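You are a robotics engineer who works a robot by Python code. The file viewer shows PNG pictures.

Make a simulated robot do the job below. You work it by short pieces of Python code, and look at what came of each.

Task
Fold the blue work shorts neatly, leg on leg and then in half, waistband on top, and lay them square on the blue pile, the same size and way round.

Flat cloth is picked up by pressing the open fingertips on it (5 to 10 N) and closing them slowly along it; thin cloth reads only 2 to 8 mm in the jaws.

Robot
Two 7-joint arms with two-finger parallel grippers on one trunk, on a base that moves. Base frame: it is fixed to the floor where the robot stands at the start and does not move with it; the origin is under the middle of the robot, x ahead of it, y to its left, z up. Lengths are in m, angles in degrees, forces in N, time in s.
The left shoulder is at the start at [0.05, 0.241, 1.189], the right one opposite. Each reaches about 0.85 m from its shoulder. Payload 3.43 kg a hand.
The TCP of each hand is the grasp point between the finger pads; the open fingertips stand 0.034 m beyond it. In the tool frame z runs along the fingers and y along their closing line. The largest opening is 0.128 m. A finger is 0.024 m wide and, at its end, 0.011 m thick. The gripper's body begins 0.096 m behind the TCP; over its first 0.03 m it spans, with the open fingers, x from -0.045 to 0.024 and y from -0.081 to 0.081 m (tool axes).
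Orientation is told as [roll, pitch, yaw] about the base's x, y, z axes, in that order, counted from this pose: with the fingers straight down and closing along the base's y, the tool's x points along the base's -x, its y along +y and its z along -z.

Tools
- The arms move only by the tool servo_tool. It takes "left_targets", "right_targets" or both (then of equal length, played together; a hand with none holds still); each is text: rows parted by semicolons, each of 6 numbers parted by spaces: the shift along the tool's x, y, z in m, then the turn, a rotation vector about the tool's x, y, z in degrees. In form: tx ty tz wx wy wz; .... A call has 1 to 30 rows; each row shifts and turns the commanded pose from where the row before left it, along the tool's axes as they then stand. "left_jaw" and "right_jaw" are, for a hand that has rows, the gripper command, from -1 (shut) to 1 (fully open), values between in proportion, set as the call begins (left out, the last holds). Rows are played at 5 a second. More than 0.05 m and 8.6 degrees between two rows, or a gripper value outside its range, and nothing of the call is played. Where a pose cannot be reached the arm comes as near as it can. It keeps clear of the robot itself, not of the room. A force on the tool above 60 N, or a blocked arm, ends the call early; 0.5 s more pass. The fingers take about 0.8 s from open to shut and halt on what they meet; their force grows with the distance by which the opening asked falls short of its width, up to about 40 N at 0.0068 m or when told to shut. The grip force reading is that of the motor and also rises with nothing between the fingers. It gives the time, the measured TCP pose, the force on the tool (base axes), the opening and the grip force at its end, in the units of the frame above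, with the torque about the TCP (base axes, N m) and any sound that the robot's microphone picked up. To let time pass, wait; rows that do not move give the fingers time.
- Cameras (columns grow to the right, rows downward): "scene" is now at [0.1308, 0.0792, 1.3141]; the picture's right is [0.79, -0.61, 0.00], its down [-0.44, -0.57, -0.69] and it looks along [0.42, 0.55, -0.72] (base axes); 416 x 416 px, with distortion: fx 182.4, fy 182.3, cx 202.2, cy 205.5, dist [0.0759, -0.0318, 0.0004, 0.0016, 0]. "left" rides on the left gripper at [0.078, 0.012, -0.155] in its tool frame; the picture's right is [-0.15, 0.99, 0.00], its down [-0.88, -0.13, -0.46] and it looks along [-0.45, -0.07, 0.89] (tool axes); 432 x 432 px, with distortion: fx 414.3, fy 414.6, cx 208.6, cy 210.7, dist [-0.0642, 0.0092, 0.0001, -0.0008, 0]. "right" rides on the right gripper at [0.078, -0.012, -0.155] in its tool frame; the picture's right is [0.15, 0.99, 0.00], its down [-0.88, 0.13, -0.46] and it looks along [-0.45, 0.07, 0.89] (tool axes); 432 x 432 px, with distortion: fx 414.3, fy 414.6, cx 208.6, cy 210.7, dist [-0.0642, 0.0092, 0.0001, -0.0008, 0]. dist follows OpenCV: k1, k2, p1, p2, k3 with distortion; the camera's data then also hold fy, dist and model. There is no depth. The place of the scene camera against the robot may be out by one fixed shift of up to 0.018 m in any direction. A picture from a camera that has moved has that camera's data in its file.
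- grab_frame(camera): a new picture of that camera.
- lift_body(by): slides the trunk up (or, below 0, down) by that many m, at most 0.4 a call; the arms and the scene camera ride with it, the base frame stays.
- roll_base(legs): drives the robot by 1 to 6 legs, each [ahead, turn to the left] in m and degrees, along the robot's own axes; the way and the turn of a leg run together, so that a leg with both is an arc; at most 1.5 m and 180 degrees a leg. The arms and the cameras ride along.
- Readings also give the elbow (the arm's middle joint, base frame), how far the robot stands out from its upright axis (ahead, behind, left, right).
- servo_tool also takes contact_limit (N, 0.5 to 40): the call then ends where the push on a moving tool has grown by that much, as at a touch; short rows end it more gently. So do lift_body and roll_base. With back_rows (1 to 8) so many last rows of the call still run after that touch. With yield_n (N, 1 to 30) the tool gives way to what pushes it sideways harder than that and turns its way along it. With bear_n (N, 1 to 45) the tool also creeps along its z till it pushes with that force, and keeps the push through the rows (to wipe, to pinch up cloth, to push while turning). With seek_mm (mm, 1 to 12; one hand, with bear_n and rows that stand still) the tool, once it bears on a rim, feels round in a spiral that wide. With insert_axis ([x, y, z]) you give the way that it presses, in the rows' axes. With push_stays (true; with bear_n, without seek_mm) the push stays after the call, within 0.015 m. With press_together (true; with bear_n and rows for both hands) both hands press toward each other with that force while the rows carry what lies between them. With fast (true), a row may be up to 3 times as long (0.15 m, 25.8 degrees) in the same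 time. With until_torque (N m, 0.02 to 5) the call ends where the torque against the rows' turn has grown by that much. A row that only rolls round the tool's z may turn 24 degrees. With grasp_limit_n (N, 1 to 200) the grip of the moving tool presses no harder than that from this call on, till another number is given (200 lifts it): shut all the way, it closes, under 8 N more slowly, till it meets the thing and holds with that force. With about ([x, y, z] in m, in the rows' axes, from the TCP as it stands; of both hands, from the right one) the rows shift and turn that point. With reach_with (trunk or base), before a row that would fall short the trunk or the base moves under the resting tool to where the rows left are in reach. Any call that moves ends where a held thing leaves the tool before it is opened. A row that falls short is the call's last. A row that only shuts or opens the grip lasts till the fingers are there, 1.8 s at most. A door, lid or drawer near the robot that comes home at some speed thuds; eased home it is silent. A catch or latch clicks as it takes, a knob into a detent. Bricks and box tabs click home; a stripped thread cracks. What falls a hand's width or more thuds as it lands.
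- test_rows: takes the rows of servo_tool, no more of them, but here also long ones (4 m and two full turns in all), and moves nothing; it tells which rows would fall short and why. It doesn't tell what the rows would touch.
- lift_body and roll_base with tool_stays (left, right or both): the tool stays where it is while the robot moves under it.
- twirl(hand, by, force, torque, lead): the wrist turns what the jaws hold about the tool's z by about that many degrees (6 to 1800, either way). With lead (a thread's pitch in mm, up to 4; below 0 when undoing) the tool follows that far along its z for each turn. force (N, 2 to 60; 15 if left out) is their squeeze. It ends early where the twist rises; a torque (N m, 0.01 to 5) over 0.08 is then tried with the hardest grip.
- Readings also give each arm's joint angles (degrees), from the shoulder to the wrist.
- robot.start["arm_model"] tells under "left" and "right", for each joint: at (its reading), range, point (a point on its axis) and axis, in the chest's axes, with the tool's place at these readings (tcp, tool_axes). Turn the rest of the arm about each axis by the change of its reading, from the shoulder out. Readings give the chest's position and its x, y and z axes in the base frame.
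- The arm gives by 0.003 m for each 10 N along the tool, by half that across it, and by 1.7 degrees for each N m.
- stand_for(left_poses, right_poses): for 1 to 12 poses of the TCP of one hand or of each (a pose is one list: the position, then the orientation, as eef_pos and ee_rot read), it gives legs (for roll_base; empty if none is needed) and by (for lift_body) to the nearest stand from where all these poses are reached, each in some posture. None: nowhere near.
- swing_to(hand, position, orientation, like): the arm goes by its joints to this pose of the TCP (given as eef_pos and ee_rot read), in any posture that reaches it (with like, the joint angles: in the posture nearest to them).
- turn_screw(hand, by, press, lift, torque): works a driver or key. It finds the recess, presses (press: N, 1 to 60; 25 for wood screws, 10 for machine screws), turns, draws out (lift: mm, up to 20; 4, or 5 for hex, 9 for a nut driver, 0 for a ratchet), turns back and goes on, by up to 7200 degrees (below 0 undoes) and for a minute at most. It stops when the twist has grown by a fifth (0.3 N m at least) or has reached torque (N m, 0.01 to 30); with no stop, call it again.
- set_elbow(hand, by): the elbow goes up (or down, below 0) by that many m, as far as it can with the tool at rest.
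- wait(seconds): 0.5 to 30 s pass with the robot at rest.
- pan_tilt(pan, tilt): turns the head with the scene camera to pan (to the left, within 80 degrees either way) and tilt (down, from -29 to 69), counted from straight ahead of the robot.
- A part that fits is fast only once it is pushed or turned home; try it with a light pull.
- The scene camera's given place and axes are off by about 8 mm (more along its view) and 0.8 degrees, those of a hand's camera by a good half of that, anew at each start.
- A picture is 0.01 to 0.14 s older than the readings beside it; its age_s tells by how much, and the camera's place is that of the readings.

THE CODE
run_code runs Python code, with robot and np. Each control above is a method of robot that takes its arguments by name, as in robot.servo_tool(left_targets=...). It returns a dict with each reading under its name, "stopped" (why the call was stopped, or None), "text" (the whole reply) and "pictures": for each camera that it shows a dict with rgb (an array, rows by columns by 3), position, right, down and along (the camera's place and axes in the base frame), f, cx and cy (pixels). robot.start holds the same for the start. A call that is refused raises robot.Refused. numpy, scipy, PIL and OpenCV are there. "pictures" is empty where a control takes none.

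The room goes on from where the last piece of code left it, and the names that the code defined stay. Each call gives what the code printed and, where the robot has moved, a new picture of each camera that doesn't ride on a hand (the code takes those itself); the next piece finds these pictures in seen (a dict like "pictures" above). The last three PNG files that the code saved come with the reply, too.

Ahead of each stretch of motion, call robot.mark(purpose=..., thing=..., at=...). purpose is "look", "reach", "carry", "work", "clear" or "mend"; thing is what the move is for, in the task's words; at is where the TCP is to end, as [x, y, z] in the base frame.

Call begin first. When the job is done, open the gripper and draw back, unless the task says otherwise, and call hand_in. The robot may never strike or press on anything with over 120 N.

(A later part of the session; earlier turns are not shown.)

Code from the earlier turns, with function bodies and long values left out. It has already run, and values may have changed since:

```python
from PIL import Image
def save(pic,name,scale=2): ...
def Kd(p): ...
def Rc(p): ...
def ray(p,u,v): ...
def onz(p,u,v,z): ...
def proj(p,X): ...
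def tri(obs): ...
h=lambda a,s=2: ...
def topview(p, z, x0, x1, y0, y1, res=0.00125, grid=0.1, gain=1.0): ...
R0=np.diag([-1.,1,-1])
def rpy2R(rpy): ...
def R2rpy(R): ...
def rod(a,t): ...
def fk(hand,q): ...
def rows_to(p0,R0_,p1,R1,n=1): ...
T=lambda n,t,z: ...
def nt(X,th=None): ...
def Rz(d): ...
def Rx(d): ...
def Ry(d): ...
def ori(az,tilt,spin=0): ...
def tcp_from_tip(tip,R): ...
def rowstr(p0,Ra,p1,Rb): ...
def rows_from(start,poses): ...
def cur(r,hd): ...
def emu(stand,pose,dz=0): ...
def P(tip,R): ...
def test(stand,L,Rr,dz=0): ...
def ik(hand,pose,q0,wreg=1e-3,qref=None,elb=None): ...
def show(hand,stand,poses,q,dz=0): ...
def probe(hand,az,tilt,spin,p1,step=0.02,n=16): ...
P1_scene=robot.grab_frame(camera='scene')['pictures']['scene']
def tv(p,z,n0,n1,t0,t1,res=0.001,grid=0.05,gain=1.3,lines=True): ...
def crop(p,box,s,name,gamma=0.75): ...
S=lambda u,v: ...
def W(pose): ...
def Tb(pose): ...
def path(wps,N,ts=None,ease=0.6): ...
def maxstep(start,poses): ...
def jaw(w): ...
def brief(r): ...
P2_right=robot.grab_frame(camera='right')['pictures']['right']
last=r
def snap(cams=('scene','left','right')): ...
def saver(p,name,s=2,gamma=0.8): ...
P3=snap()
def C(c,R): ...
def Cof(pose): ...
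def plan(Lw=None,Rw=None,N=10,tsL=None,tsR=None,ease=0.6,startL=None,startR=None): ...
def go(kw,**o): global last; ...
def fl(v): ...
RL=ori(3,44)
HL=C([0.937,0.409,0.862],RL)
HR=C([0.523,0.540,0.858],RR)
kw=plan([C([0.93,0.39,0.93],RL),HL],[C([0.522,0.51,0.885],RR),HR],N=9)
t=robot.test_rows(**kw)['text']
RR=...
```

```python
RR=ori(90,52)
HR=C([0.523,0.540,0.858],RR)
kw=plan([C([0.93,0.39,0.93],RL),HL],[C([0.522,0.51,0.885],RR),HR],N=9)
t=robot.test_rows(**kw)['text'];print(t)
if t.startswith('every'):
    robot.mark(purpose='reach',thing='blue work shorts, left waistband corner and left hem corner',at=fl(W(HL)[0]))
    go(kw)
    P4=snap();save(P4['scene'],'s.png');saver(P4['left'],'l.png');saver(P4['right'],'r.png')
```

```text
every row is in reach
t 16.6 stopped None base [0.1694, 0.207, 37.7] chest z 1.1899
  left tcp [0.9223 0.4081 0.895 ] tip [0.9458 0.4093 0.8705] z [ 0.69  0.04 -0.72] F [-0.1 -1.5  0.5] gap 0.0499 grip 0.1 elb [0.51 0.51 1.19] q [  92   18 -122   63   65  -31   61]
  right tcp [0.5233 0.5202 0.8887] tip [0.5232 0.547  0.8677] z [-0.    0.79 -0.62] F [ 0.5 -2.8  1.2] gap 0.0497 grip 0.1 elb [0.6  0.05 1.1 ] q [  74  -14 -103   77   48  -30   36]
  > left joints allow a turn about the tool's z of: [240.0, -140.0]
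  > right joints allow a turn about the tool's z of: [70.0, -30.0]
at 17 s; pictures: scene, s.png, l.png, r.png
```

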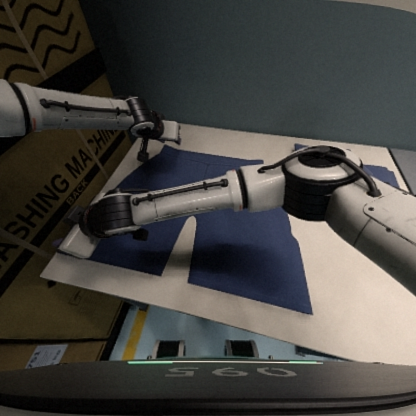

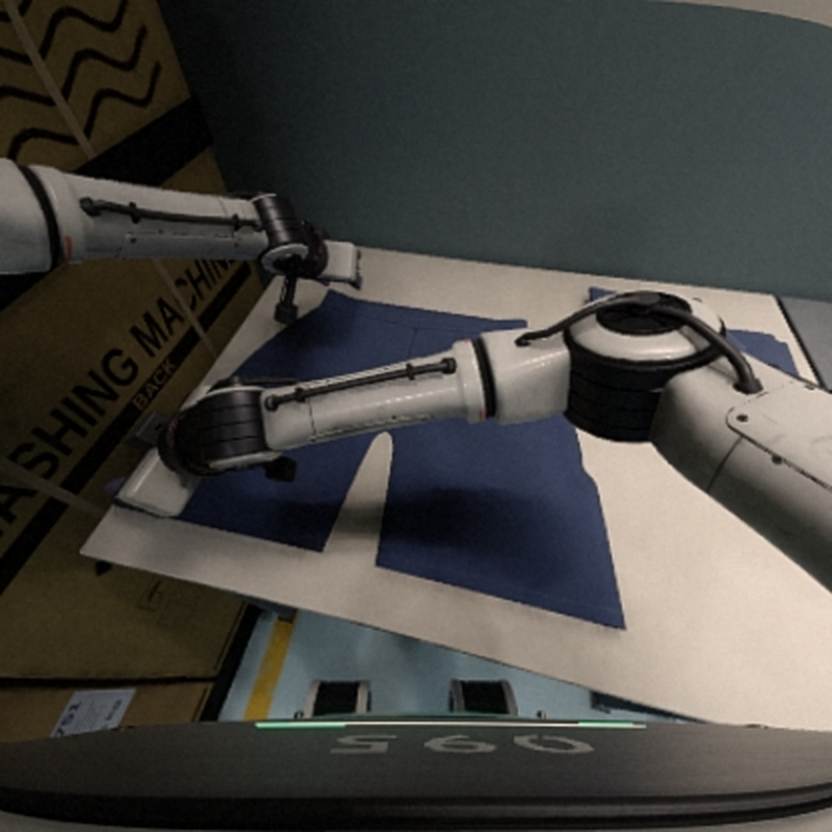

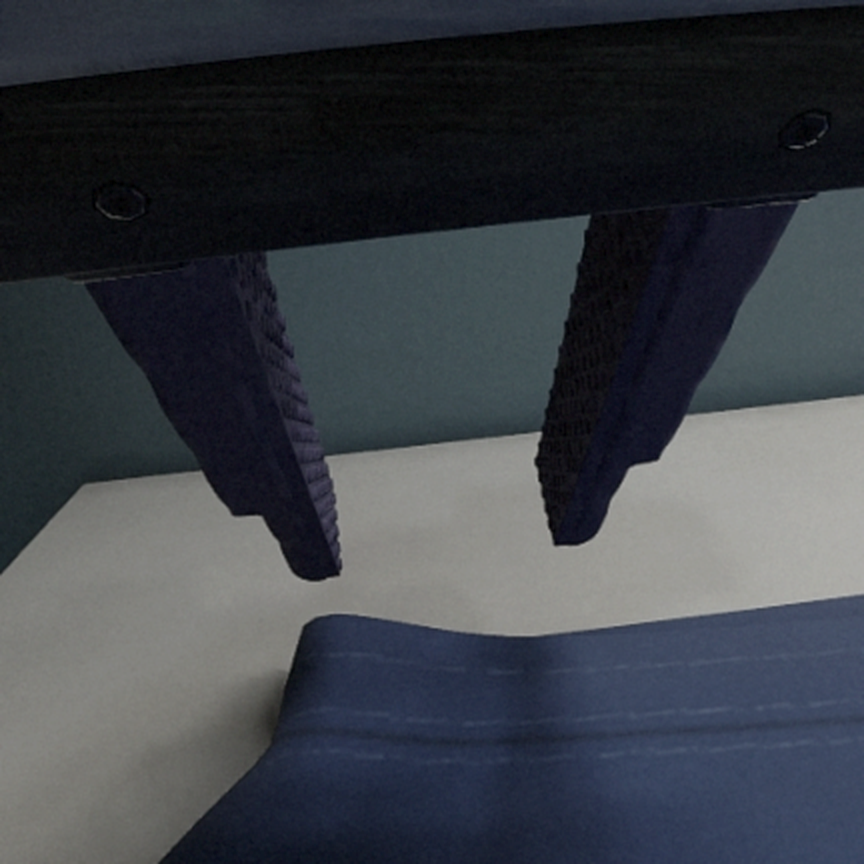

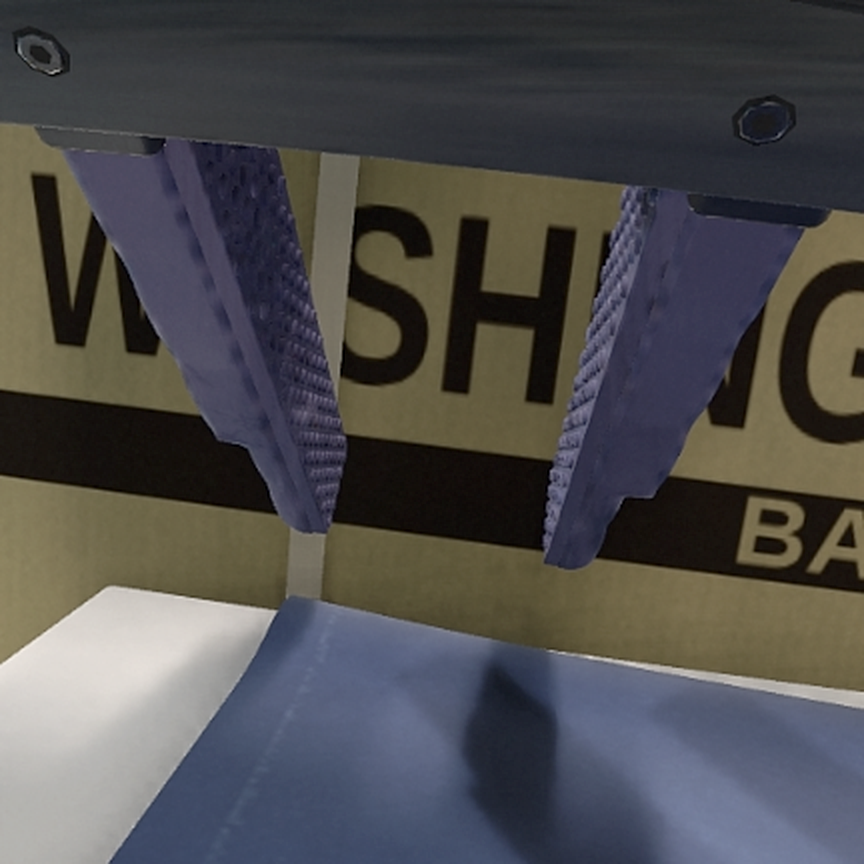

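```python
g=lambda a:431-h(a)
def ont(p,u,v,z): return nt(onz(p,u,v,z),np.radians(24.5))
X,e=tri([(P4['right'],g(288),g(597)),(P3['right'],h(473),h(311))]);print('hem corner',nt(X).round(3),e)
X,e=tri([(P4['right'],g(106),g(587)),(P3['right'],h(583),h(317)),(P2_right,h(729),h(475))]);print('table corner',nt(X).round(3),e)
X,e=tri([(P4['left'],g(312),g(620)),(P3['scene'],h(330),h(289))]);print('waist corner',nt(X).round(3),e)
for z in(0.822,0.828):
  print(z,'waist edge',ont(P4['left'],g(600),g(628),z).round(3),ont(P4['left'],g(860),g(595),z).round(3),'band low',ont(P4['left'],g(700),g(729),z).round(3),'side',ont(P4['left'],g(272),g(745),z+0.008).round(3),'far edge',ont(P4['left'],g(86),g(485),z-0.003).round(3))
  print('  hem edge',ont(P4['right'],g(110),g(860),z).round(3),ont(P4['right'],g(200),g(740),z).round(3))
# where the fingertips are seen vs model
for hd in('left','right'):
    p,R=cur(last,hd)
    for sy in(-1,1):
        uv=proj(P4[hd],p+0.034*R[:,2]+0.012*R[:,0]+sy*0.025*R[:,1])[0];print(hd,sy,((431-uv+0.5)*2-0.5).round(0))
```

```text
hem corner [0.48  0.569 0.829] [0.0006, 0.0006]
table corner [0.421 0.578 0.82 ] [0.0011, 0.0011, 0.0009]
waist corner [0.996 0.457 0.814] [0.0003, 0.0003]
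0.822 waist edge [0.96  0.37  0.822] [0.959 0.294 0.822] band low [0.913 0.357 0.822] side [0.915 0.456 0.83 ] far edge [1.141 0.583 0.819]
  hem edge [0.48  0.464 0.822] [0.48  0.503 0.822]
0.828 waist edge [0.95  0.372 0.828] [0.95  0.299 0.828] band low [0.906 0.36  0.828] side [0.908 0.454 0.836] far edge [1.124 0.576 0.825]
  hem edge [0.483 0.457 0.828] [0.484 0.494 0.828]
left -1 [556. 540.]
left 1 [351. 569.]
right -1 [541. 567.]
right 1 [336. 538.]
at 17 s; pictures: none, as the robot has not moved
```

```python
GL=C([0.935,0.411,0.828],RL);GR=C([0.521,0.544,0.828],RR)
kw=plan([GL],[GR],N=4)
t=robot.test_rows(**kw)['text'];print(t)
if t.startswith('every'):
    robot.mark(purpose='reach',thing='blue work shorts, left waistband corner and left hem corner',at=fl(W(GL)[0]))
    go(kw)
    still=lambda n:';'.join(['0 0 0 0 0 0']*n)
    go(dict(left_targets=still(5),right_targets=still(5)),bear_n=7,insert_axis=[0.743,0,0.669])
    for hd in('left','right'): print(hd,Cof(Tb(cur(last,hd))).round(4))
    P5=snap();saver(P5['left'],'l.png');saver(P5['right'],'r.png')
```

```text
every row is in reach
t 17.8 stopped None base [0.1694, 0.207, 37.7] chest z 1.1899
  left tcp [0.9205 0.4102 0.8612] tip [0.944  0.4115 0.8367] z [ 0.69  0.04 -0.72] F [-0.4  1.2 -0.6] gap 0.0499 grip 0.0 elb [0.51 0.5  1.17] q [  88   17 -122   60   61  -29   63]
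  right tcp [0.5204 0.5252 0.8586] tip [0.5205 0.5519 0.8376] z [ 0.    0.79 -0.62] F [ 1.9 -0.7  1. ] gap 0.0497 grip 0.1 elb [0.59 0.06 1.08] q [  69  -16 -105   73   44  -29   36]
  > left joints allow a turn about the tool's z of: [250.0, -140.0]
  > right joints allow a turn about the tool's z of: [50.0, -10.0]
t 19.2 stopped None base [0.1694, 0.207, 37.7] chest z 1.19
  left tcp [0.9197 0.4099 0.8557] tip [0.9434 0.4112 0.8314] z [ 0.7   0.04 -0.72] F [-0.2  1.1  6. ] gap 0.0499 grip 0.0 elb [0.51 0.5  1.16] q [  87   17 -121   60   59  -29   64]
  right tcp [0.5211 0.5253 0.8525] tip [0.5212 0.5523 0.8318] z [ 0.    0.79 -0.61] F [ 2.7 -1.1  6.9] gap 0.0497 grip 0.0 elb [0.58 0.06 1.08] q [  68  -16 -105   72   43  -28   36]
  > left joints allow a turn about the tool's z of: [250.0, -140.0]
  > right joints allow a turn about the tool's z of: [40.0, -10.0]
left [0.9348 0.4108 0.823 ]
right [0.5212 0.545  0.8223]
at 19 s; pictures: scene, l.png, r.png
```

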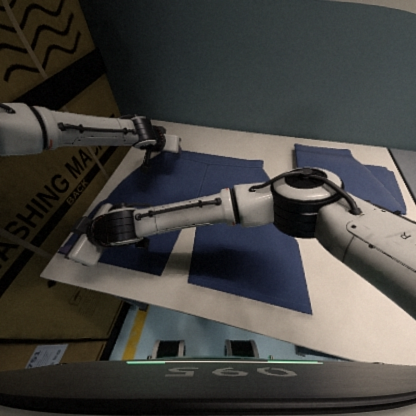

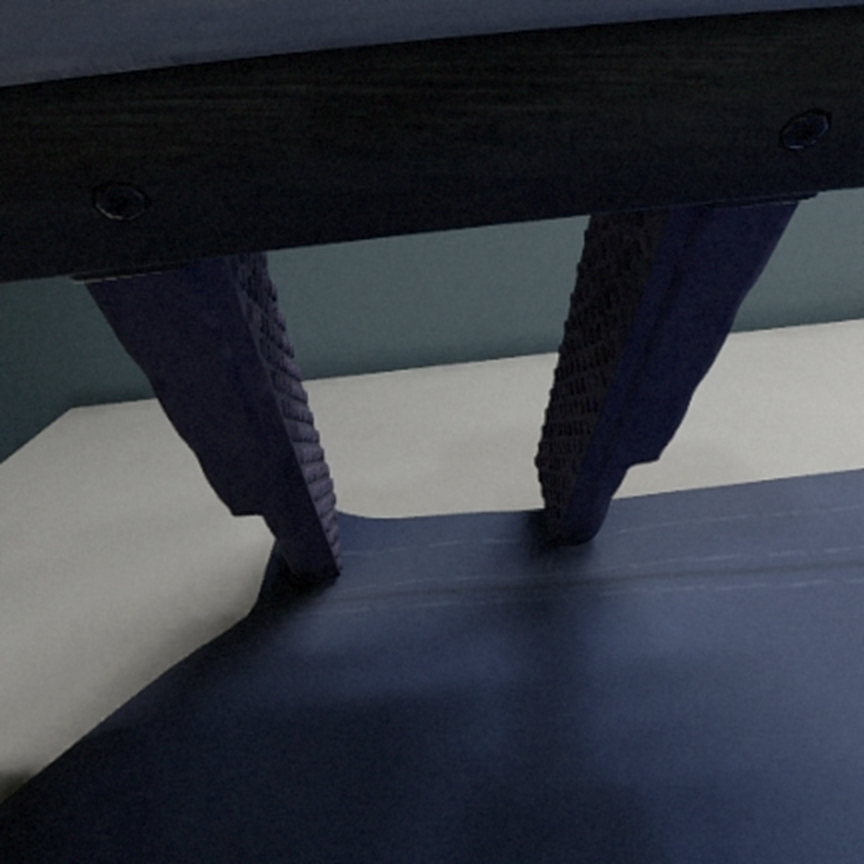

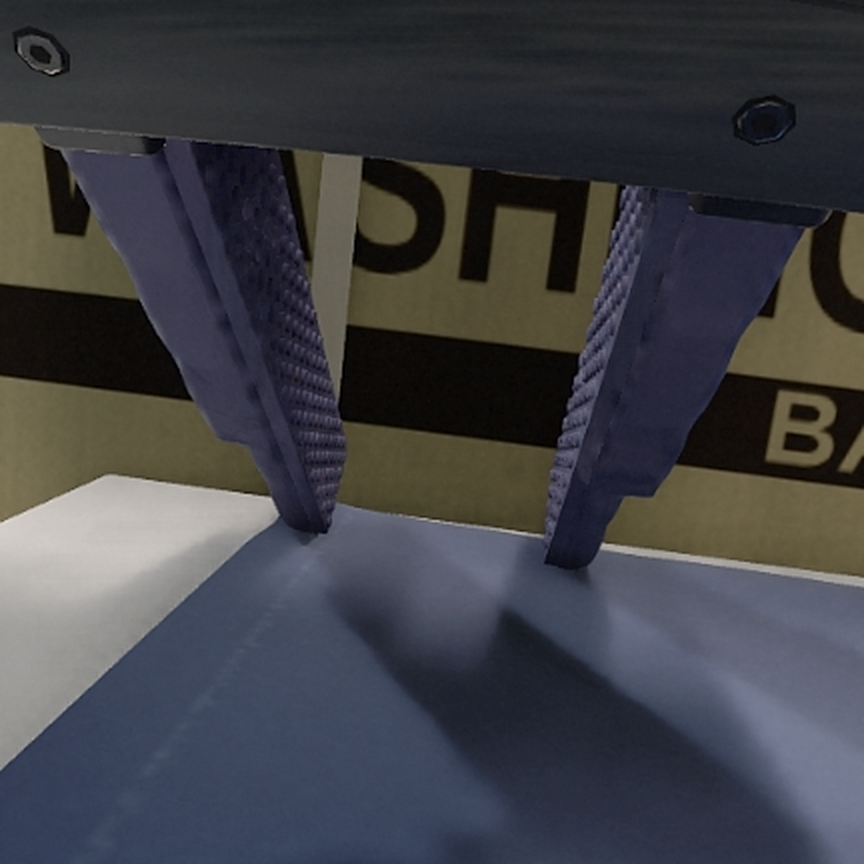

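```python
robot.mark(purpose='work',thing='blue work shorts, pinch the left corners',at=fl(W(C([0.935,0.39,0.823],RL))[0]))
rows=';'.join(['0 0 0 0 0 0']+['0 -0.004 0 0 0 0']*5+['0 0 0 0 0 0']*3)
go(dict(left_targets=rows,right_targets=rows),left_jaw=-1,right_jaw=-1,grasp_limit_n=7.5,bear_n=7,insert_axis=[0.743,0,0.669])
for hd in('left','right'): print(hd,Cof(Tb(cur(last,hd))).round(4))
P6=snap();save(P6['scene'],'s.png');saver(P6['left'],'l.png');saver(P6['right'],'r.png')
```

```text
t 25.2 stopped None base [0.1694, 0.207, 37.7] chest z 1.1899
  left tcp [0.9208 0.3902 0.8557] tip [0.9447 0.3915 0.8316] z [ 0.7   0.04 -0.71] F [-1.9  1.9  7.7] gap 0.0062 grip 10.2 elb [0.51 0.49 1.16] q [  86   15 -120   60   56  -31   68]
  right tcp [0.539  0.5259 0.8525] tip [0.5392 0.553  0.8319] z [ 0.   0.8 -0.6] F [-1.2 -1.6  6.6] gap 0.0048 grip 9.5 elb [0.59 0.05 1.08] q [  69  -15 -106   70   48  -25   33]
  > left joints allow a turn about the tool's z of: [250.0, -140.0]
  > right joints allow a turn about the tool's z of: [50.0, -10.0]
left [0.9362 0.3911 0.8231]
right [0.5392 0.5457 0.8224]
at 25 s; pictures: scene, s.png, l.png, r.png
```

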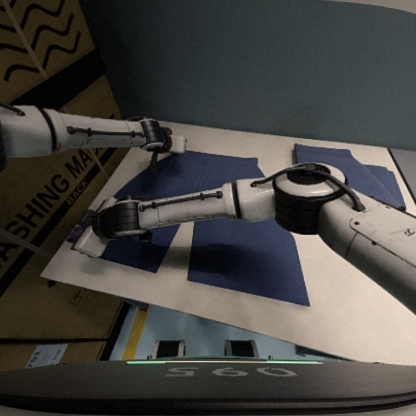

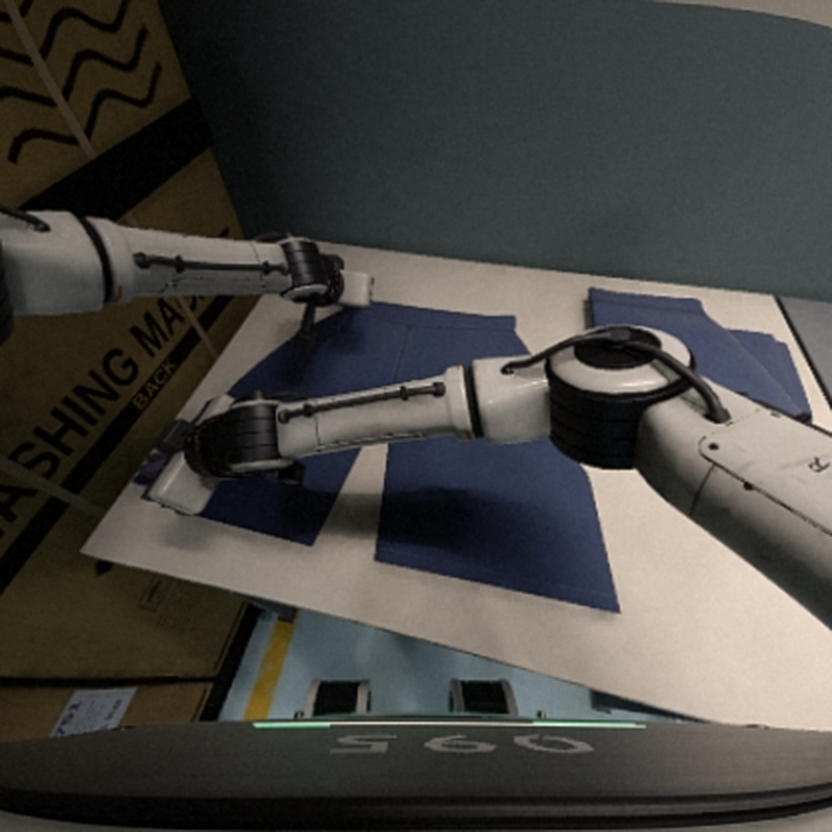

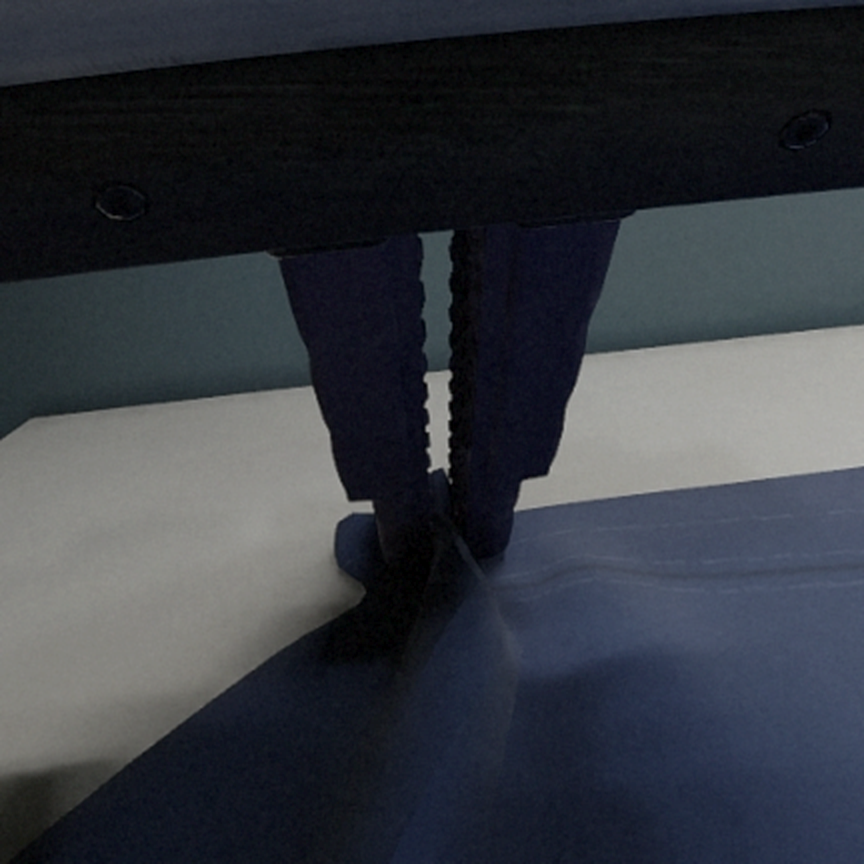

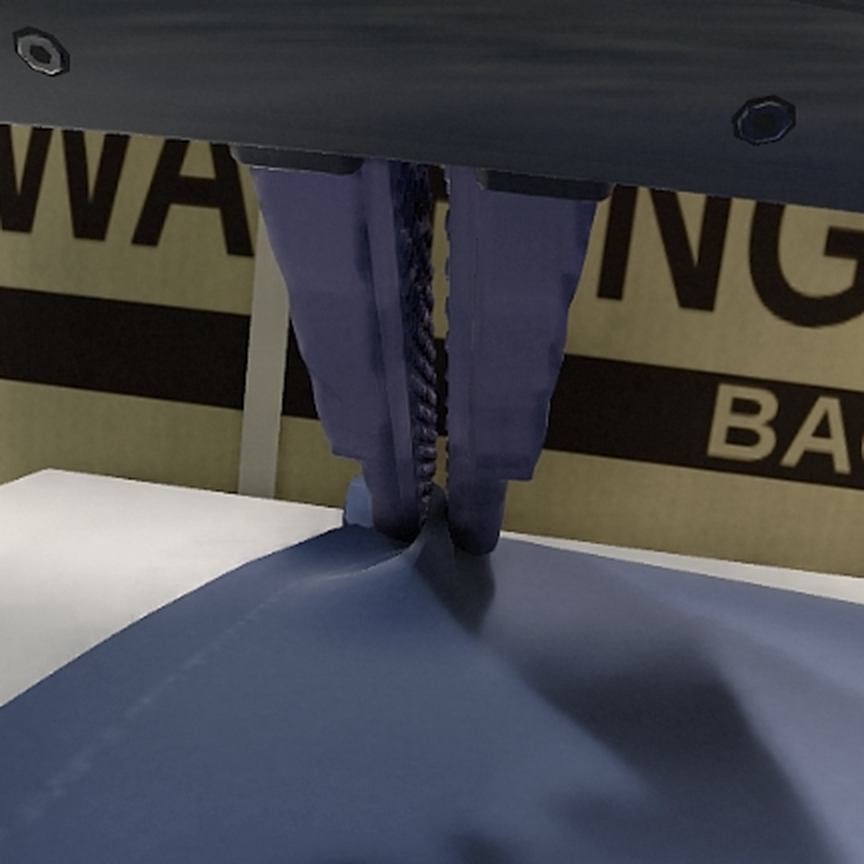

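```python
Image.fromarray(tv(P6['scene'],0.828,0.38,1.18,-0.45,0.65,res=0.001,gain=1.6)).save('b.png')
for nm,pp,pts in [('before',P4['scene'],[(626,628),(378,565),(323,551),(526,320),(384,432)]),('now',P6['scene'],[(620,612),(375,559),(313,545),(515,317),(408,327)])]:
    print(nm,[fl(ont(pp,h(u),h(v),0.828)[:2]) for u,v in pts])
```

```text
before [[0.4918, -0.0704], [0.4885, 0.2091], [0.4888, 0.2797], [0.9754, 0.0547], [0.6726, 0.2515]]
now [[0.5055, -0.0664], [0.4936, 0.2142], [0.4921, 0.2942], [0.9797, 0.0748], [0.9077, 0.2679]]
at 25 s; pictures: b.png
```

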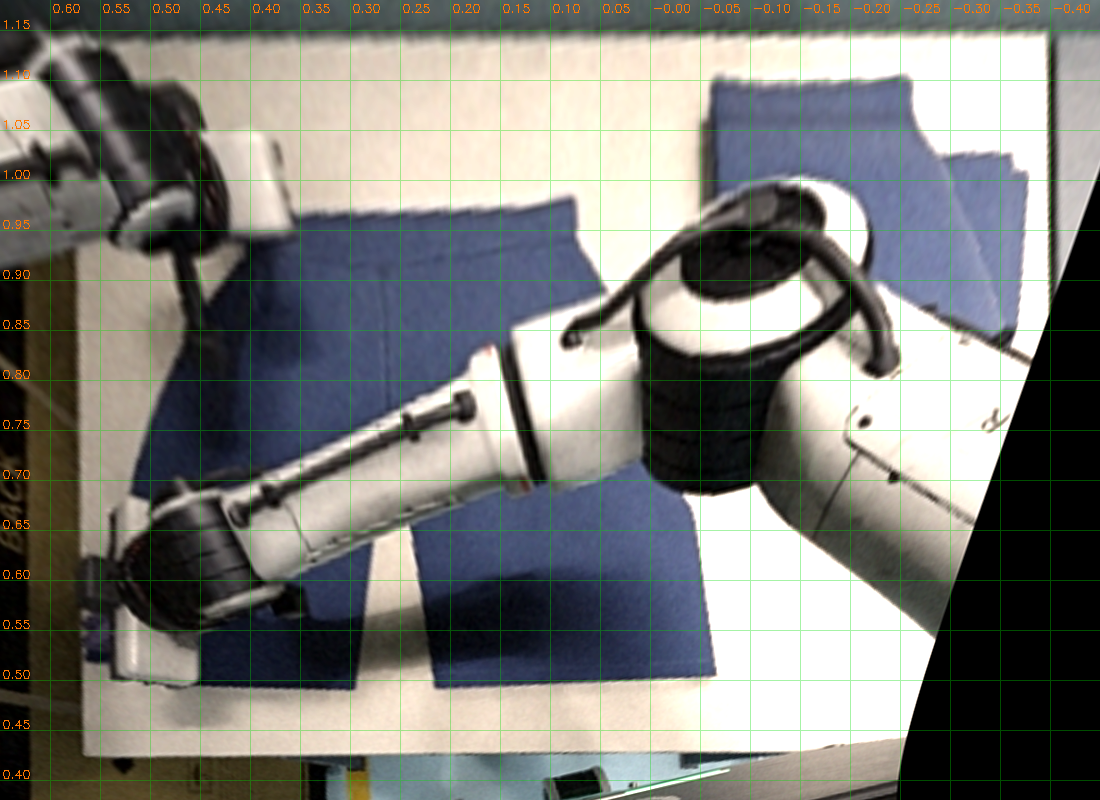

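```python
axL=0.268;axR=0.252;Z0=0.823
def Lp(s,z,phi,n=0.936): return C([n,axL+s,Z0+z],Rx(phi)@RL)
def Rp(s,z,n=0.540,tl=52): return C([n,axR+s,Z0+z],ori(90,tl))
Lw=[Lp(0.112,0.025,2),Lp(0.088,0.052,6),Lp(0.055,0.082,11),Lp(0.015,0.103,17)]
Rw=[Rp(0.268,0.045),Rp(0.21,0.112),Rp(0.13,0.18),Rp(0.035,0.232)]
for a,b_ in zip(Lw,Rw): print(round(np.linalg.norm(Cof(a)-Cof(b_)),4),end=' ')
print('now',np.linalg.norm(Cof(Tb(cur(last,'left')))-Cof(Tb(cur(last,'right')))))
ts=[0,0.052,0.14,0.245,0.35]
kw=plan(Lw,Rw,N=16,tsL=ts,tsR=ts)
kw={k:'0 0 0 0 0 0;0 0 0 0 0 0;'+v for k,v in kw.items()}
t=robot.test_rows(**kw)['text'];print(t)
if t.startswith('every'):
    robot.mark(purpose='work',thing='blue work shorts, fold leg on leg',at=fl(W(Rw[-1])[0]))
    go(kw,left_jaw=-1,right_jaw=-1,grasp_limit_n=25)
    P7=snap();save(P7['scene'],'s.png');saver(P7['left'],'l.png');saver(P7['right'],'r.png')
```

```text
0.4205 0.4143 0.4122 0.4165 now 0.42609850777831587
every row is in reach
t 29.3 stopped None base [0.1694, 0.207, 37.7] chest z 1.1896
  left tcp [0.9216 0.273  0.9522] tip [0.9448 0.2812 0.9288] z [ 0.68  0.24 -0.69] F [-0.6  1.7 -1.9] gap 0.0055 grip 20.9 elb [0.54 0.4  1.22] q [  97   -4 -119   58   62  -56   64]
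  right tcp [0.542  0.2705 1.0843] tip [0.5418 0.297  1.063 ] z [-0.    0.78 -0.63] F [ 2.6  1.8 -0.7] gap 0.0043 grip 21.7 elb [ 0.64 -0.2   1.23] q [ 98  34 -88 133  74 -44  33]
  > left joints allow a turn about the tool's z of: [240.0, -140.0]
  > right joints allow a turn about the tool's z of: [170.0, -360.0]
at 30 s; pictures: scene, s.png, l.png, r.png
```

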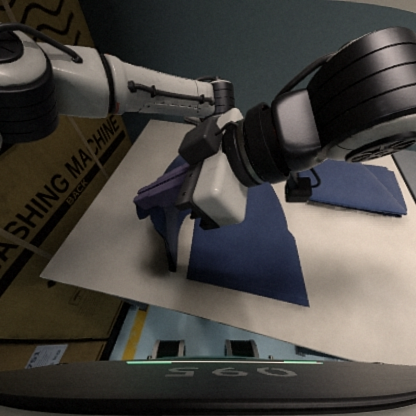

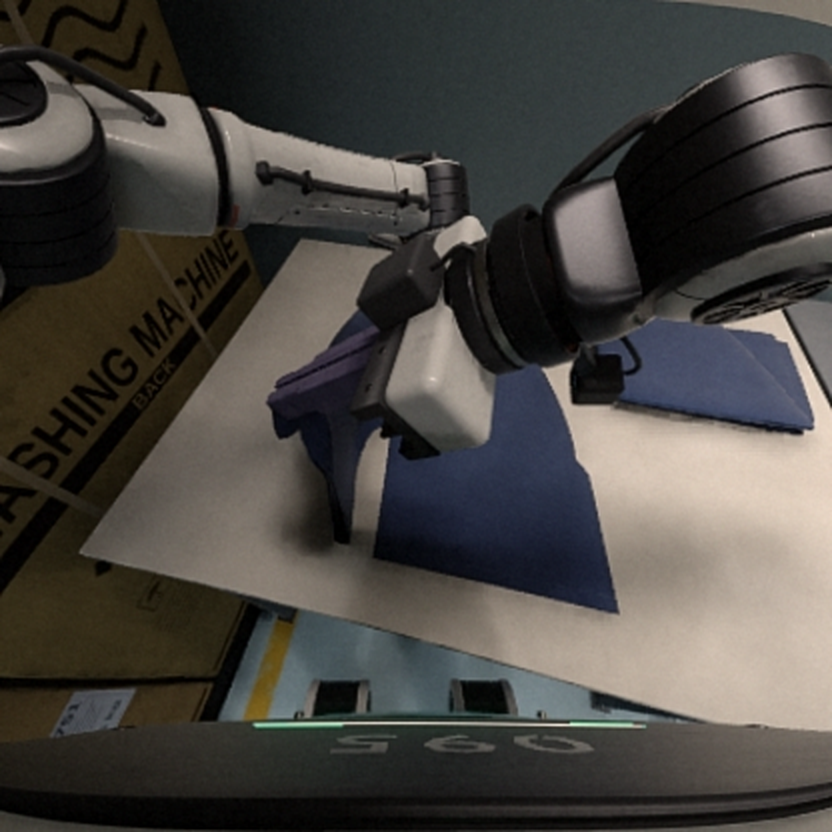

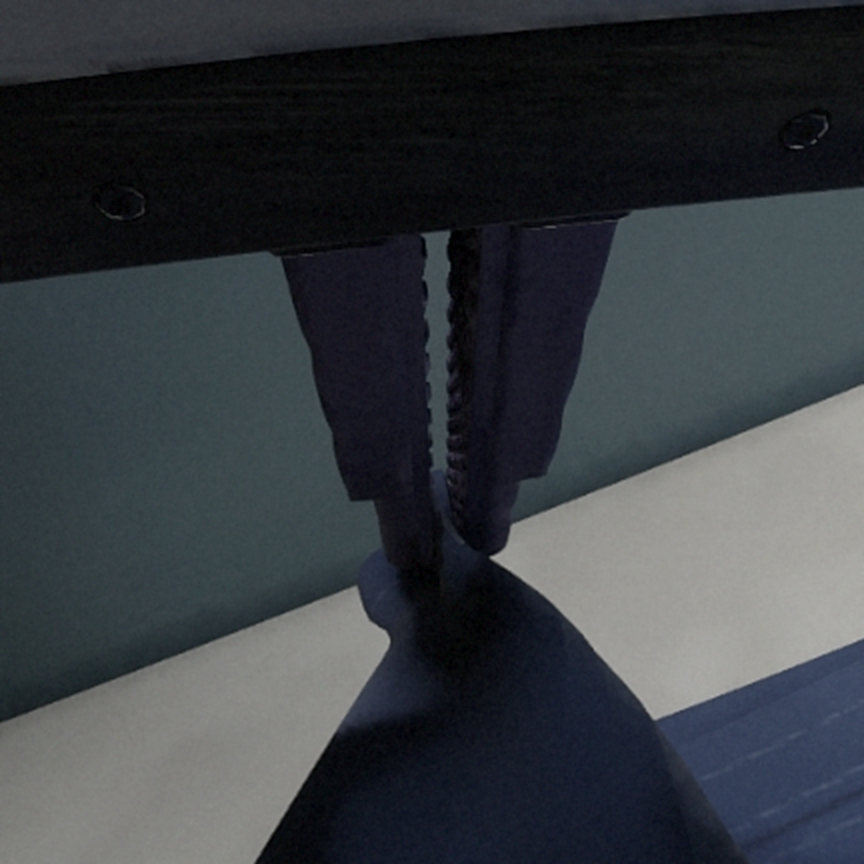

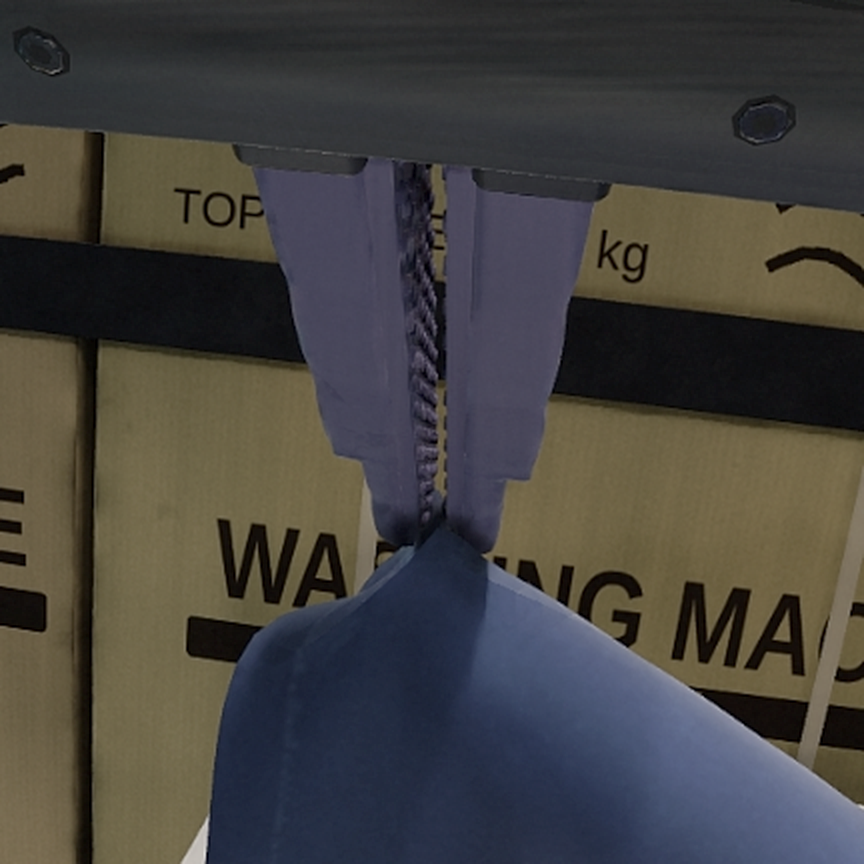

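```python
def orim(hand,tilt,az=0):
    "closing along n, camera outward, fingers leaning forward by tilt"
    return Rz(az)@Ry(-tilt)@Rz(-90 if hand=='left' else 90)@R0
n0,t0=0.2398,0.118
for hdg in(-12,-16,-20):
    print('heading',hdg)
    stand=(n0,t0,hdg)
    ql=show('left',stand,[Lp(0.015,0.103,17),Lp(-0.06,0.08,28),Lp(-0.12,0.025,35),P([0.70,0.23,0.825],orim('left',0)),P([0.72,0.2,1.1],orim('left',30)),P([1.05,-0.075,1.13],orim('left',70)),P([0.95,-0.075,1.04],orim('left',60)),P([0.79,-0.075,0.88],orim('left',48))],[97,30,-110,90,62,-56,64])
    qr=show('right',stand,[Rp(0.035,0.232),Rp(-0.15,0.165),Rp(-0.28,0.03),P([0.70,0.0,0.825],orim('right',0)),P([0.72,-0.03,1.1],orim('right',30)),P([1.05,-0.29,1.13],orim('right',70)),P([0.95,-0.29,1.04],orim('right',60)),P([0.79,-0.29,0.88],orim('right',48))],last['right_joint angles'])
```

```text
heading -12
  left [0.92 0.27 0.96] q [ 100   38 -117   94   46  -72   80] err 0.000 0.0 elbow(nt) [0.62 0.46 1.22] wrist(rob) [0.49 0.2  1.12]
  left [0.92 0.19 0.93] q [  94   17 -118   79   48  -81   79] err 0.000 0.0 elbow(nt) [0.65 0.36 1.2 ] wrist(rob) [0.51 0.09 1.08]
  left [0.92 0.13 0.87] q [  84    0 -120   56   47  -81   74] err 0.000 0.0 elbow(nt) [0.64 0.26 1.15] wrist(rob) [0.53 0.02 1.01]
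  left [0.7  0.23 0.86] q [  91   46 -109  108   85  -73  -15] err 0.000 0.0 elbow(nt) [0.61 0.5  1.19] wrist(rob) [0.43 0.21 1.09]
  left [0.7  0.2  1.13] q [121  44 -93 124  89 -93   0] err 0.000 0.0 elbow(nt) [0.58 0.5  1.31] wrist(rob) [0.32 0.15 1.33]
  left [ 1.02 -0.08  1.14] q [ 94 -22 -91  17  30 -53 -18] err 0.009 1.0 elbow(nt) [0.58 0.15 1.21] wrist(rob) [ 0.58 -0.06  1.22]
  left [ 0.92 -0.08  1.06] q [ 90 -10 -92  53  31 -76  -6] err 0.000 0.0 elbow(nt) [0.62 0.21 1.19] wrist(rob) [ 0.51 -0.09  1.17]
  left [ 0.76 -0.08  0.9 ] q [ 76  -8 -98  76  30 -90  12] err 0.000 0.0 elbow(nt) [0.61 0.22 1.11] wrist(rob) [ 0.38 -0.12  1.06]
  right [0.54 0.27 1.09] q [ 92   8 -84 113  91 -43   4] err 0.000 0.0 elbow(nt) [ 0.54 -0.22  1.2 ] wrist(rob) [0.3  0.03 1.23]
  right [0.54 0.08 1.02] q [ 78  45 -82 128 105 -47 -28] err 0.000 0.0 elbow(nt) [ 0.42 -0.38  1.14] wrist(rob) [ 0.34 -0.15  1.16]
  right [ 0.54 -0.05  0.88] q [ 57  63 -83 116 117 -48 -72] err 0.000 0.0 elbow(nt) [ 0.32 -0.42  1.11] wrist(rob) [ 0.37 -0.28  1.03]
  right [0.7  0.   0.86] q [  85   12 -101   82   87  -78  -32] err 0.000 0.0 elbow(nt) [ 0.53 -0.24  1.16] wrist(rob) [ 0.47 -0.02  1.1 ]
  right [ 0.7  -0.03  1.13] q [111  27 -86 109  84 -87 -20] err 0.000 0.0 elbow(nt) [ 0.47 -0.31  1.29] wrist(rob) [ 0.37 -0.07  1.33]
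  right [ 1.02 -0.29  1.14] q [ 93  25 -88  43  76 -24 -76] err 0.000 0.0 elbow(nt) [ 0.5 -0.3  1.2] wrist(rob) [ 0.63 -0.28  1.22]
  right [ 0.92 -0.29  1.06] q [ 88  44 -89  76  57 -35 -53] err 0.000 0.0 elbow(nt) [ 0.43 -0.37  1.18] wrist(rob) [ 0.55 -0.3   1.17]
  right [ 0.76 -0.29  0.9 ] q [ 73  63 -92 104  40 -38 -36] err 0.000 0.0 elbow(nt) [ 0.33 -0.42  1.14] wrist(rob) [ 0.43 -0.33  1.06]
heading -16
  left [0.92 0.27 0.96] q [ 101   44 -118   99   45  -74   81] err 0.000 0.0 elbow(nt) [0.63 0.47 1.22] wrist(rob) [0.47 0.24 1.12]
  left [0.92 0.19 0.93] q [  95   24 -118   85   47  -83   81] err 0.000 0.0 elbow(nt) [0.66 0.36 1.2 ] wrist(rob) [0.5  0.13 1.08]
  left [0.92 0.13 0.87] q [  85    6 -120   63   47  -84   78] err 0.000 0.0 elbow(nt) [0.66 0.27 1.15] wrist(rob) [0.52 0.05 1.01]
  left [0.7  0.23 0.86] q [  92   52 -110  112   84  -72  -13] err 0.000 0.0 elbow(nt) [0.62 0.5  1.19] wrist(rob) [0.41 0.23 1.09]
  left [0.7  0.2  1.13] q [123  49 -94 128  90 -95   2] err 0.000 0.0 elbow(nt) [0.59 0.5  1.31] wrist(rob) [0.31 0.17 1.33]
  left [ 1.02 -0.08  1.14] q [ 100  -16 -119   25   55  -55  -10] err 0.000 0.0 elbow(nt) [0.6  0.16 1.23] wrist(rob) [ 0.59 -0.03  1.22]
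  left [ 0.92 -0.08  1.06] q [ 105   -7 -119   60   55  -69    9] err 0.000 0.0 elbow(nt) [0.62 0.2  1.26] wrist(rob) [ 0.51 -0.05  1.17]
  left [ 0.76 -0.08  0.9 ] q [  96  -10 -121   81   54  -78   30] err 0.000 0.0 elbow(nt) [0.62 0.18 1.21] wrist(rob) [ 0.39 -0.09  1.06]
  right [0.54 0.27 1.09] q [ 90   4 -83 110  93 -45   0] err 0.000 0.0 elbow(nt) [ 0.52 -0.22  1.19] wrist(rob) [0.3  0.05 1.23]
  right [0.54 0.08 1.02] q [ 76  40 -80 124 105 -49 -30] err 0.000 0.0 elbow(nt) [ 0.41 -0.37  1.13] wrist(rob) [ 0.35 -0.13  1.16]
  right [ 0.54 -0.05  0.88] q [ 57  57 -81 113 116 -52 -71] err 0.000 0.0 elbow(nt) [ 0.3  -0.41  1.09] wrist(rob) [ 0.39 -0.25  1.03]
  right [0.7  0.   0.86] q [  84    7 -100   76   87  -79  -35] err 0.000 0.0 elbow(nt) [ 0.51 -0.23  1.15] wrist(rob) [0.47 0.01 1.1 ]
  right [ 0.7  -0.03  1.13] q [109  22 -84 105  83 -87 -22] err 0.000 0.0 elbow(nt) [ 0.46 -0.3   1.29] wrist(rob) [ 0.37 -0.05  1.33]
  right [ 1.02 -0.29  1.14] q [ 91  15 -80  31  82 -26 -90] err 0.000 0.0 elbow(nt) [ 0.5  -0.27  1.2 ] wrist(rob) [ 0.65 -0.24  1.22]
  right [ 0.92 -0.29  1.06] q [ 84  37 -82  71  58 -37 -60] err 0.000 0.0 elbow(nt) [ 0.42 -0.36  1.16] wrist(rob) [ 0.57 -0.26  1.17]
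  right [ 0.76 -0.29  0.9 ] q [ 68  56 -85 100  42 -40 -43] err 0.000 0.0 elbow(nt) [ 0.32 -0.41  1.12] wrist(rob) [ 0.45 -0.3   1.06]
heading -20
  left [0.92 0.27 0.96] q [ 101   51 -118  103   43  -76   82] err 0.000 0.0 elbow(nt) [0.64 0.47 1.22] wrist(rob) [0.45 0.27 1.12]
  left [0.92 0.19 0.93] q [  95   30 -118   90   46  -85   82] err 0.000 0.0 elbow(nt) [0.68 0.36 1.21] wrist(rob) [0.49 0.16 1.08]
  left [0.92 0.13 0.87] q [  86   13 -120   69   46  -86   80] err 0.000 0.0 elbow(nt) [0.67 0.27 1.16] wrist(rob) [0.52 0.09 1.01]
  left [0.7  0.23 0.86] q [  93   58 -111  116   83  -72  -11] err 0.000 0.0 elbow(nt) [0.62 0.51 1.19] wrist(rob) [0.39 0.26 1.09]
  left [0.7  0.2  1.13] q [124  54 -94 131  91 -98   4] err 0.000 0.0 elbow(nt) [0.6 0.5 1.3] wrist(rob) [0.3  0.2  1.33]
  left [ 1.02 -0.08  1.14] q [ 103   -6 -118   39   50  -60   -3] err 0.000 0.0 elbow(nt) [0.63 0.18 1.25] wrist(rob) [0.59 0.01 1.22]
  left [ 0.92 -0.08  1.06] q [ 105   -1 -117   67   52  -72   11] err 0.000 0.0 elbow(nt) [0.65 0.2  1.26] wrist(rob) [ 0.51 -0.02  1.17]
  left [ 0.76 -0.08  0.9 ] q [  95   -4 -119   85   52  -82   32] err 0.000 0.0 elbow(nt) [0.64 0.18 1.2 ] wrist(rob) [ 0.39 -0.06  1.06]
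  right [0.54 0.27 1.09] q [ 89   0 -82 107  95 -47  -5] err 0.000 0.0 elbow(nt) [ 0.5  -0.21  1.19] wrist(rob) [0.29 0.07 1.23]
  right [0.54 0.08 1.02] q [ 75  34 -79 121 106 -52 -33] err 0.000 0.0 elbow(nt) [ 0.39 -0.36  1.12] wrist(rob) [ 0.36 -0.11  1.16]
  right [ 0.54 -0.05  0.88] q [ 57  51 -79 109 114 -56 -71] err 0.000 0.0 elbow(nt) [ 0.3  -0.4   1.08] wrist(rob) [ 0.4  -0.23  1.03]
  right [0.7  0.   0.86] q [ 83   1 -99  71  87 -80 -39] err 0.000 0.0 elbow(nt) [ 0.5  -0.22  1.15] wrist(rob) [0.47 0.05 1.1 ]
  right [ 0.7  -0.03  1.13] q [107  17 -83 101  82 -86 -25] err 0.000 0.0 elbow(nt) [ 0.45 -0.29  1.28] wrist(rob) [ 0.37 -0.02  1.33]
  right [ 1.02 -0.29  1.14] q [  92   -1  -72    8   97  -27 -116] err 0.003 0.2 elbow(nt) [ 0.5  -0.21  1.21] wrist(rob) [ 0.66 -0.19  1.22]
  right [ 0.92 -0.29  1.06] q [ 81  28 -75  64  58 -38 -67] err 0.000 0.0 elbow(nt) [ 0.42 -0.34  1.15] wrist(rob) [ 0.59 -0.22  1.17]
  right [ 0.76 -0.29  0.9 ] q [ 64  49 -78  96  44 -43 -50] err 0.000 0.0 elbow(nt) [ 0.31 -0.4   1.1 ] wrist(rob) [ 0.47 -0.26  1.06]
at 30 s; pictures: none, as the robot has not moved
```

```python
robot.mark(purpose='work',thing='blue work shorts, fold leg on leg',at=fl(last['right_eef_pos']))
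r=robot.roll_base(legs=[[0,-29]],tool_stays='both');last=r;brief(r)
P8=snap();save(P8['scene'],'s.png');saver(P8['left'],'l.png')
Image.fromarray(tv(P8['scene'],0.828,0.38,1.18,-0.45,0.65,res=0.001,gain=1.6)).save('b.png')
```

```text
t 35.4 stopped None base [0.1677, 0.2067, 8.8] chest z 1.1893
  left tcp [0.9214 0.2713 0.9511] tip [0.9448 0.2794 0.9278] z [ 0.69  0.24 -0.69] F [-0.4 -0.5 -1.2] gap 0.0055 grip 21.1 elb [0.64 0.45 1.26] q [ 109   39 -132   98   50  -67   87]
  right tcp [0.5429 0.269  1.0838] tip [0.5431 0.2955 1.0625] z [ 0.    0.78 -0.63] F [ 1.6 -1.8 -1.4] gap 0.0043 grip 21.3 elb [ 0.52 -0.21  1.22] q [ 94   4 -86 109  96 -42   0]
at 36 s; pictures: scene, s.png, l.png, b.png
```

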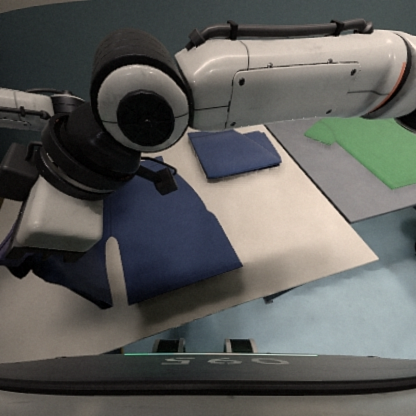

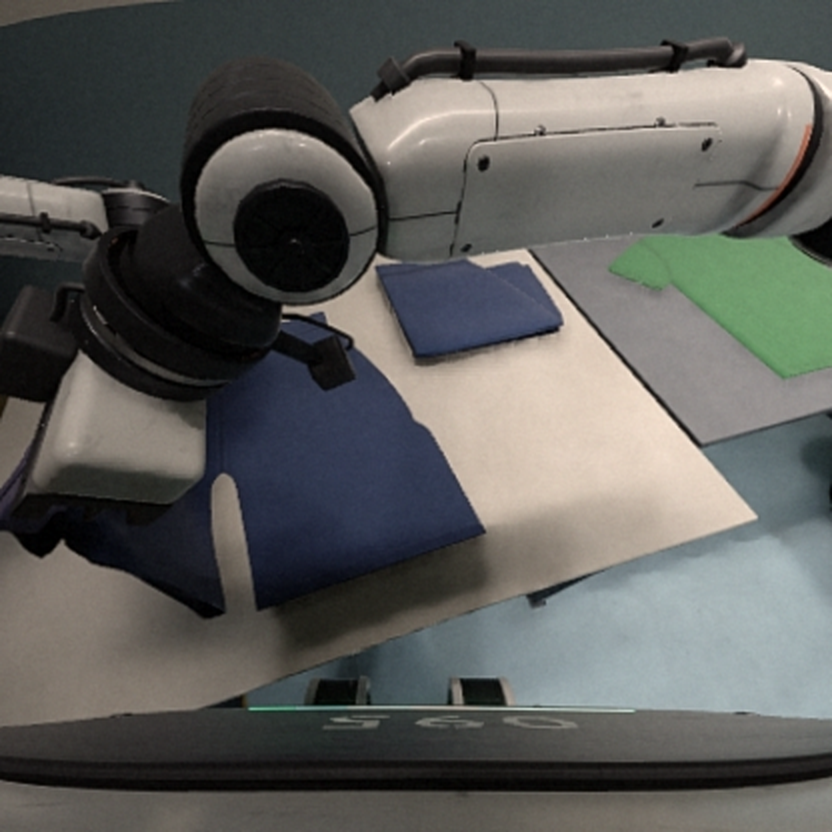

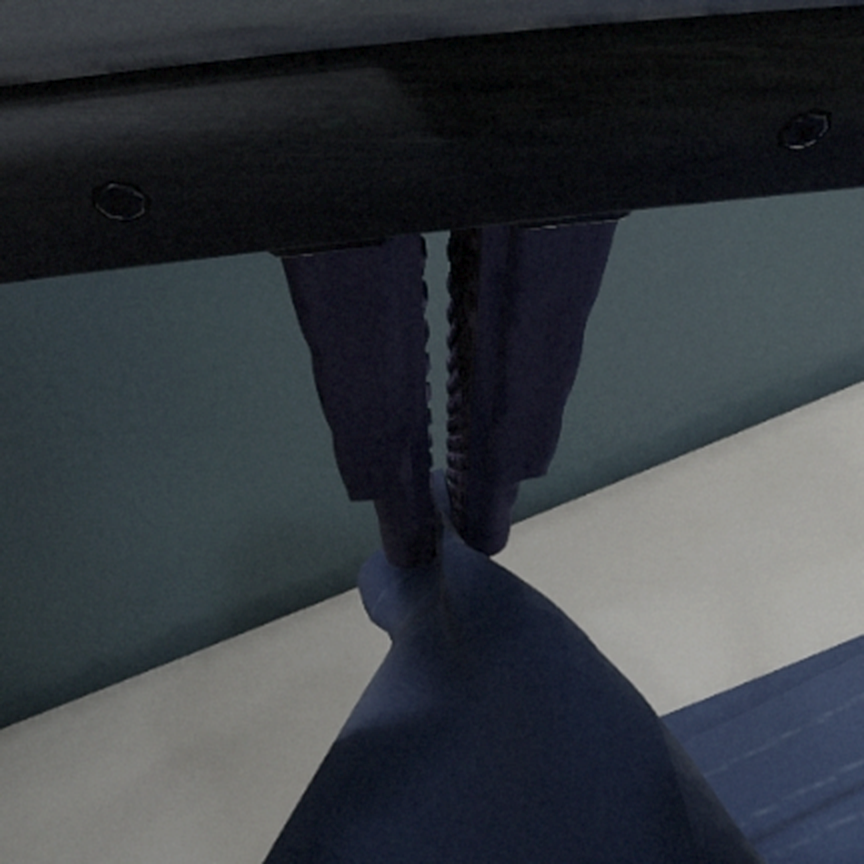

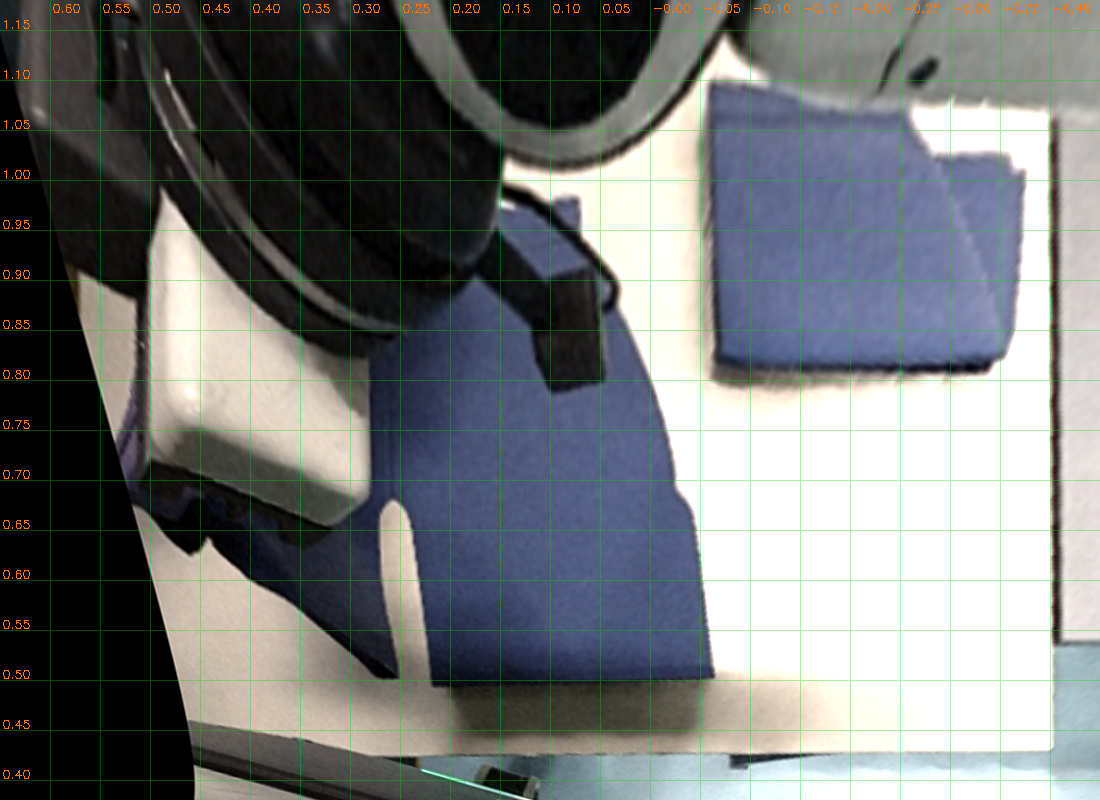

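```python
Lw=[Lp(-0.02,0.103,22,0.937),Lp(-0.055,0.088,27,0.938),Lp(-0.085,0.063,32,0.94),Lp(-0.106,0.038,35,0.941)]
Rw=[Rp(-0.05,0.226,0.543),Rp(-0.135,0.172,0.545),Rp(-0.205,0.11,0.548),Rp(-0.255,0.052,0.551)]
for a,b_ in zip(Lw,Rw): print(round(np.linalg.norm(Cof(a)-Cof(b_)),4),end=' ')
ts=[0,0.085,0.185,0.28,0.357]
kw=plan(Lw,Rw,N=16,tsL=ts,tsR=ts)
t=robot.test_rows(**kw)['text'];print(t)
if t.startswith('every'):
    robot.mark(purpose='work',thing='blue work shorts, fold leg on leg',at=fl(W(Rw[-1])[0]))
    go(kw)
    P9=snap();save(P9['scene'],'s.png');saver(P9['left'],'l.png');saver(P9['right'],'r.png')
```

```text
0.4153 0.4132 0.4176 0.4237 every row is in reach
t 39.4 stopped None base [0.1677, 0.2067, 8.8] chest z 1.1899
  left tcp [0.9255 0.1419 0.8868] tip [0.9491 0.1568 0.8674] z [ 0.69  0.44 -0.57] F [-2.3  1.3  0.3] gap 0.0053 grip 23.8 elb [0.66 0.27 1.18] q [  90    8 -125   67   51  -82   79]
  right tcp [ 0.5516 -0.0223  0.9055] tip [0.5516 0.0045 0.8846] z [-0.    0.79 -0.62] F [ 3.   1.2 -0.2] gap 0.0043 grip 21.6 elb [ 0.33 -0.41  1.1 ] q [ 63  53 -84 114 115 -50 -65]
  > left joints allow a turn about the tool's z of: [250.0, -150.0]
  > right joints allow a turn about the tool's z of: [270.0, -110.0]
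at 39 s; pictures: scene, s.png, l.png, r.png
```

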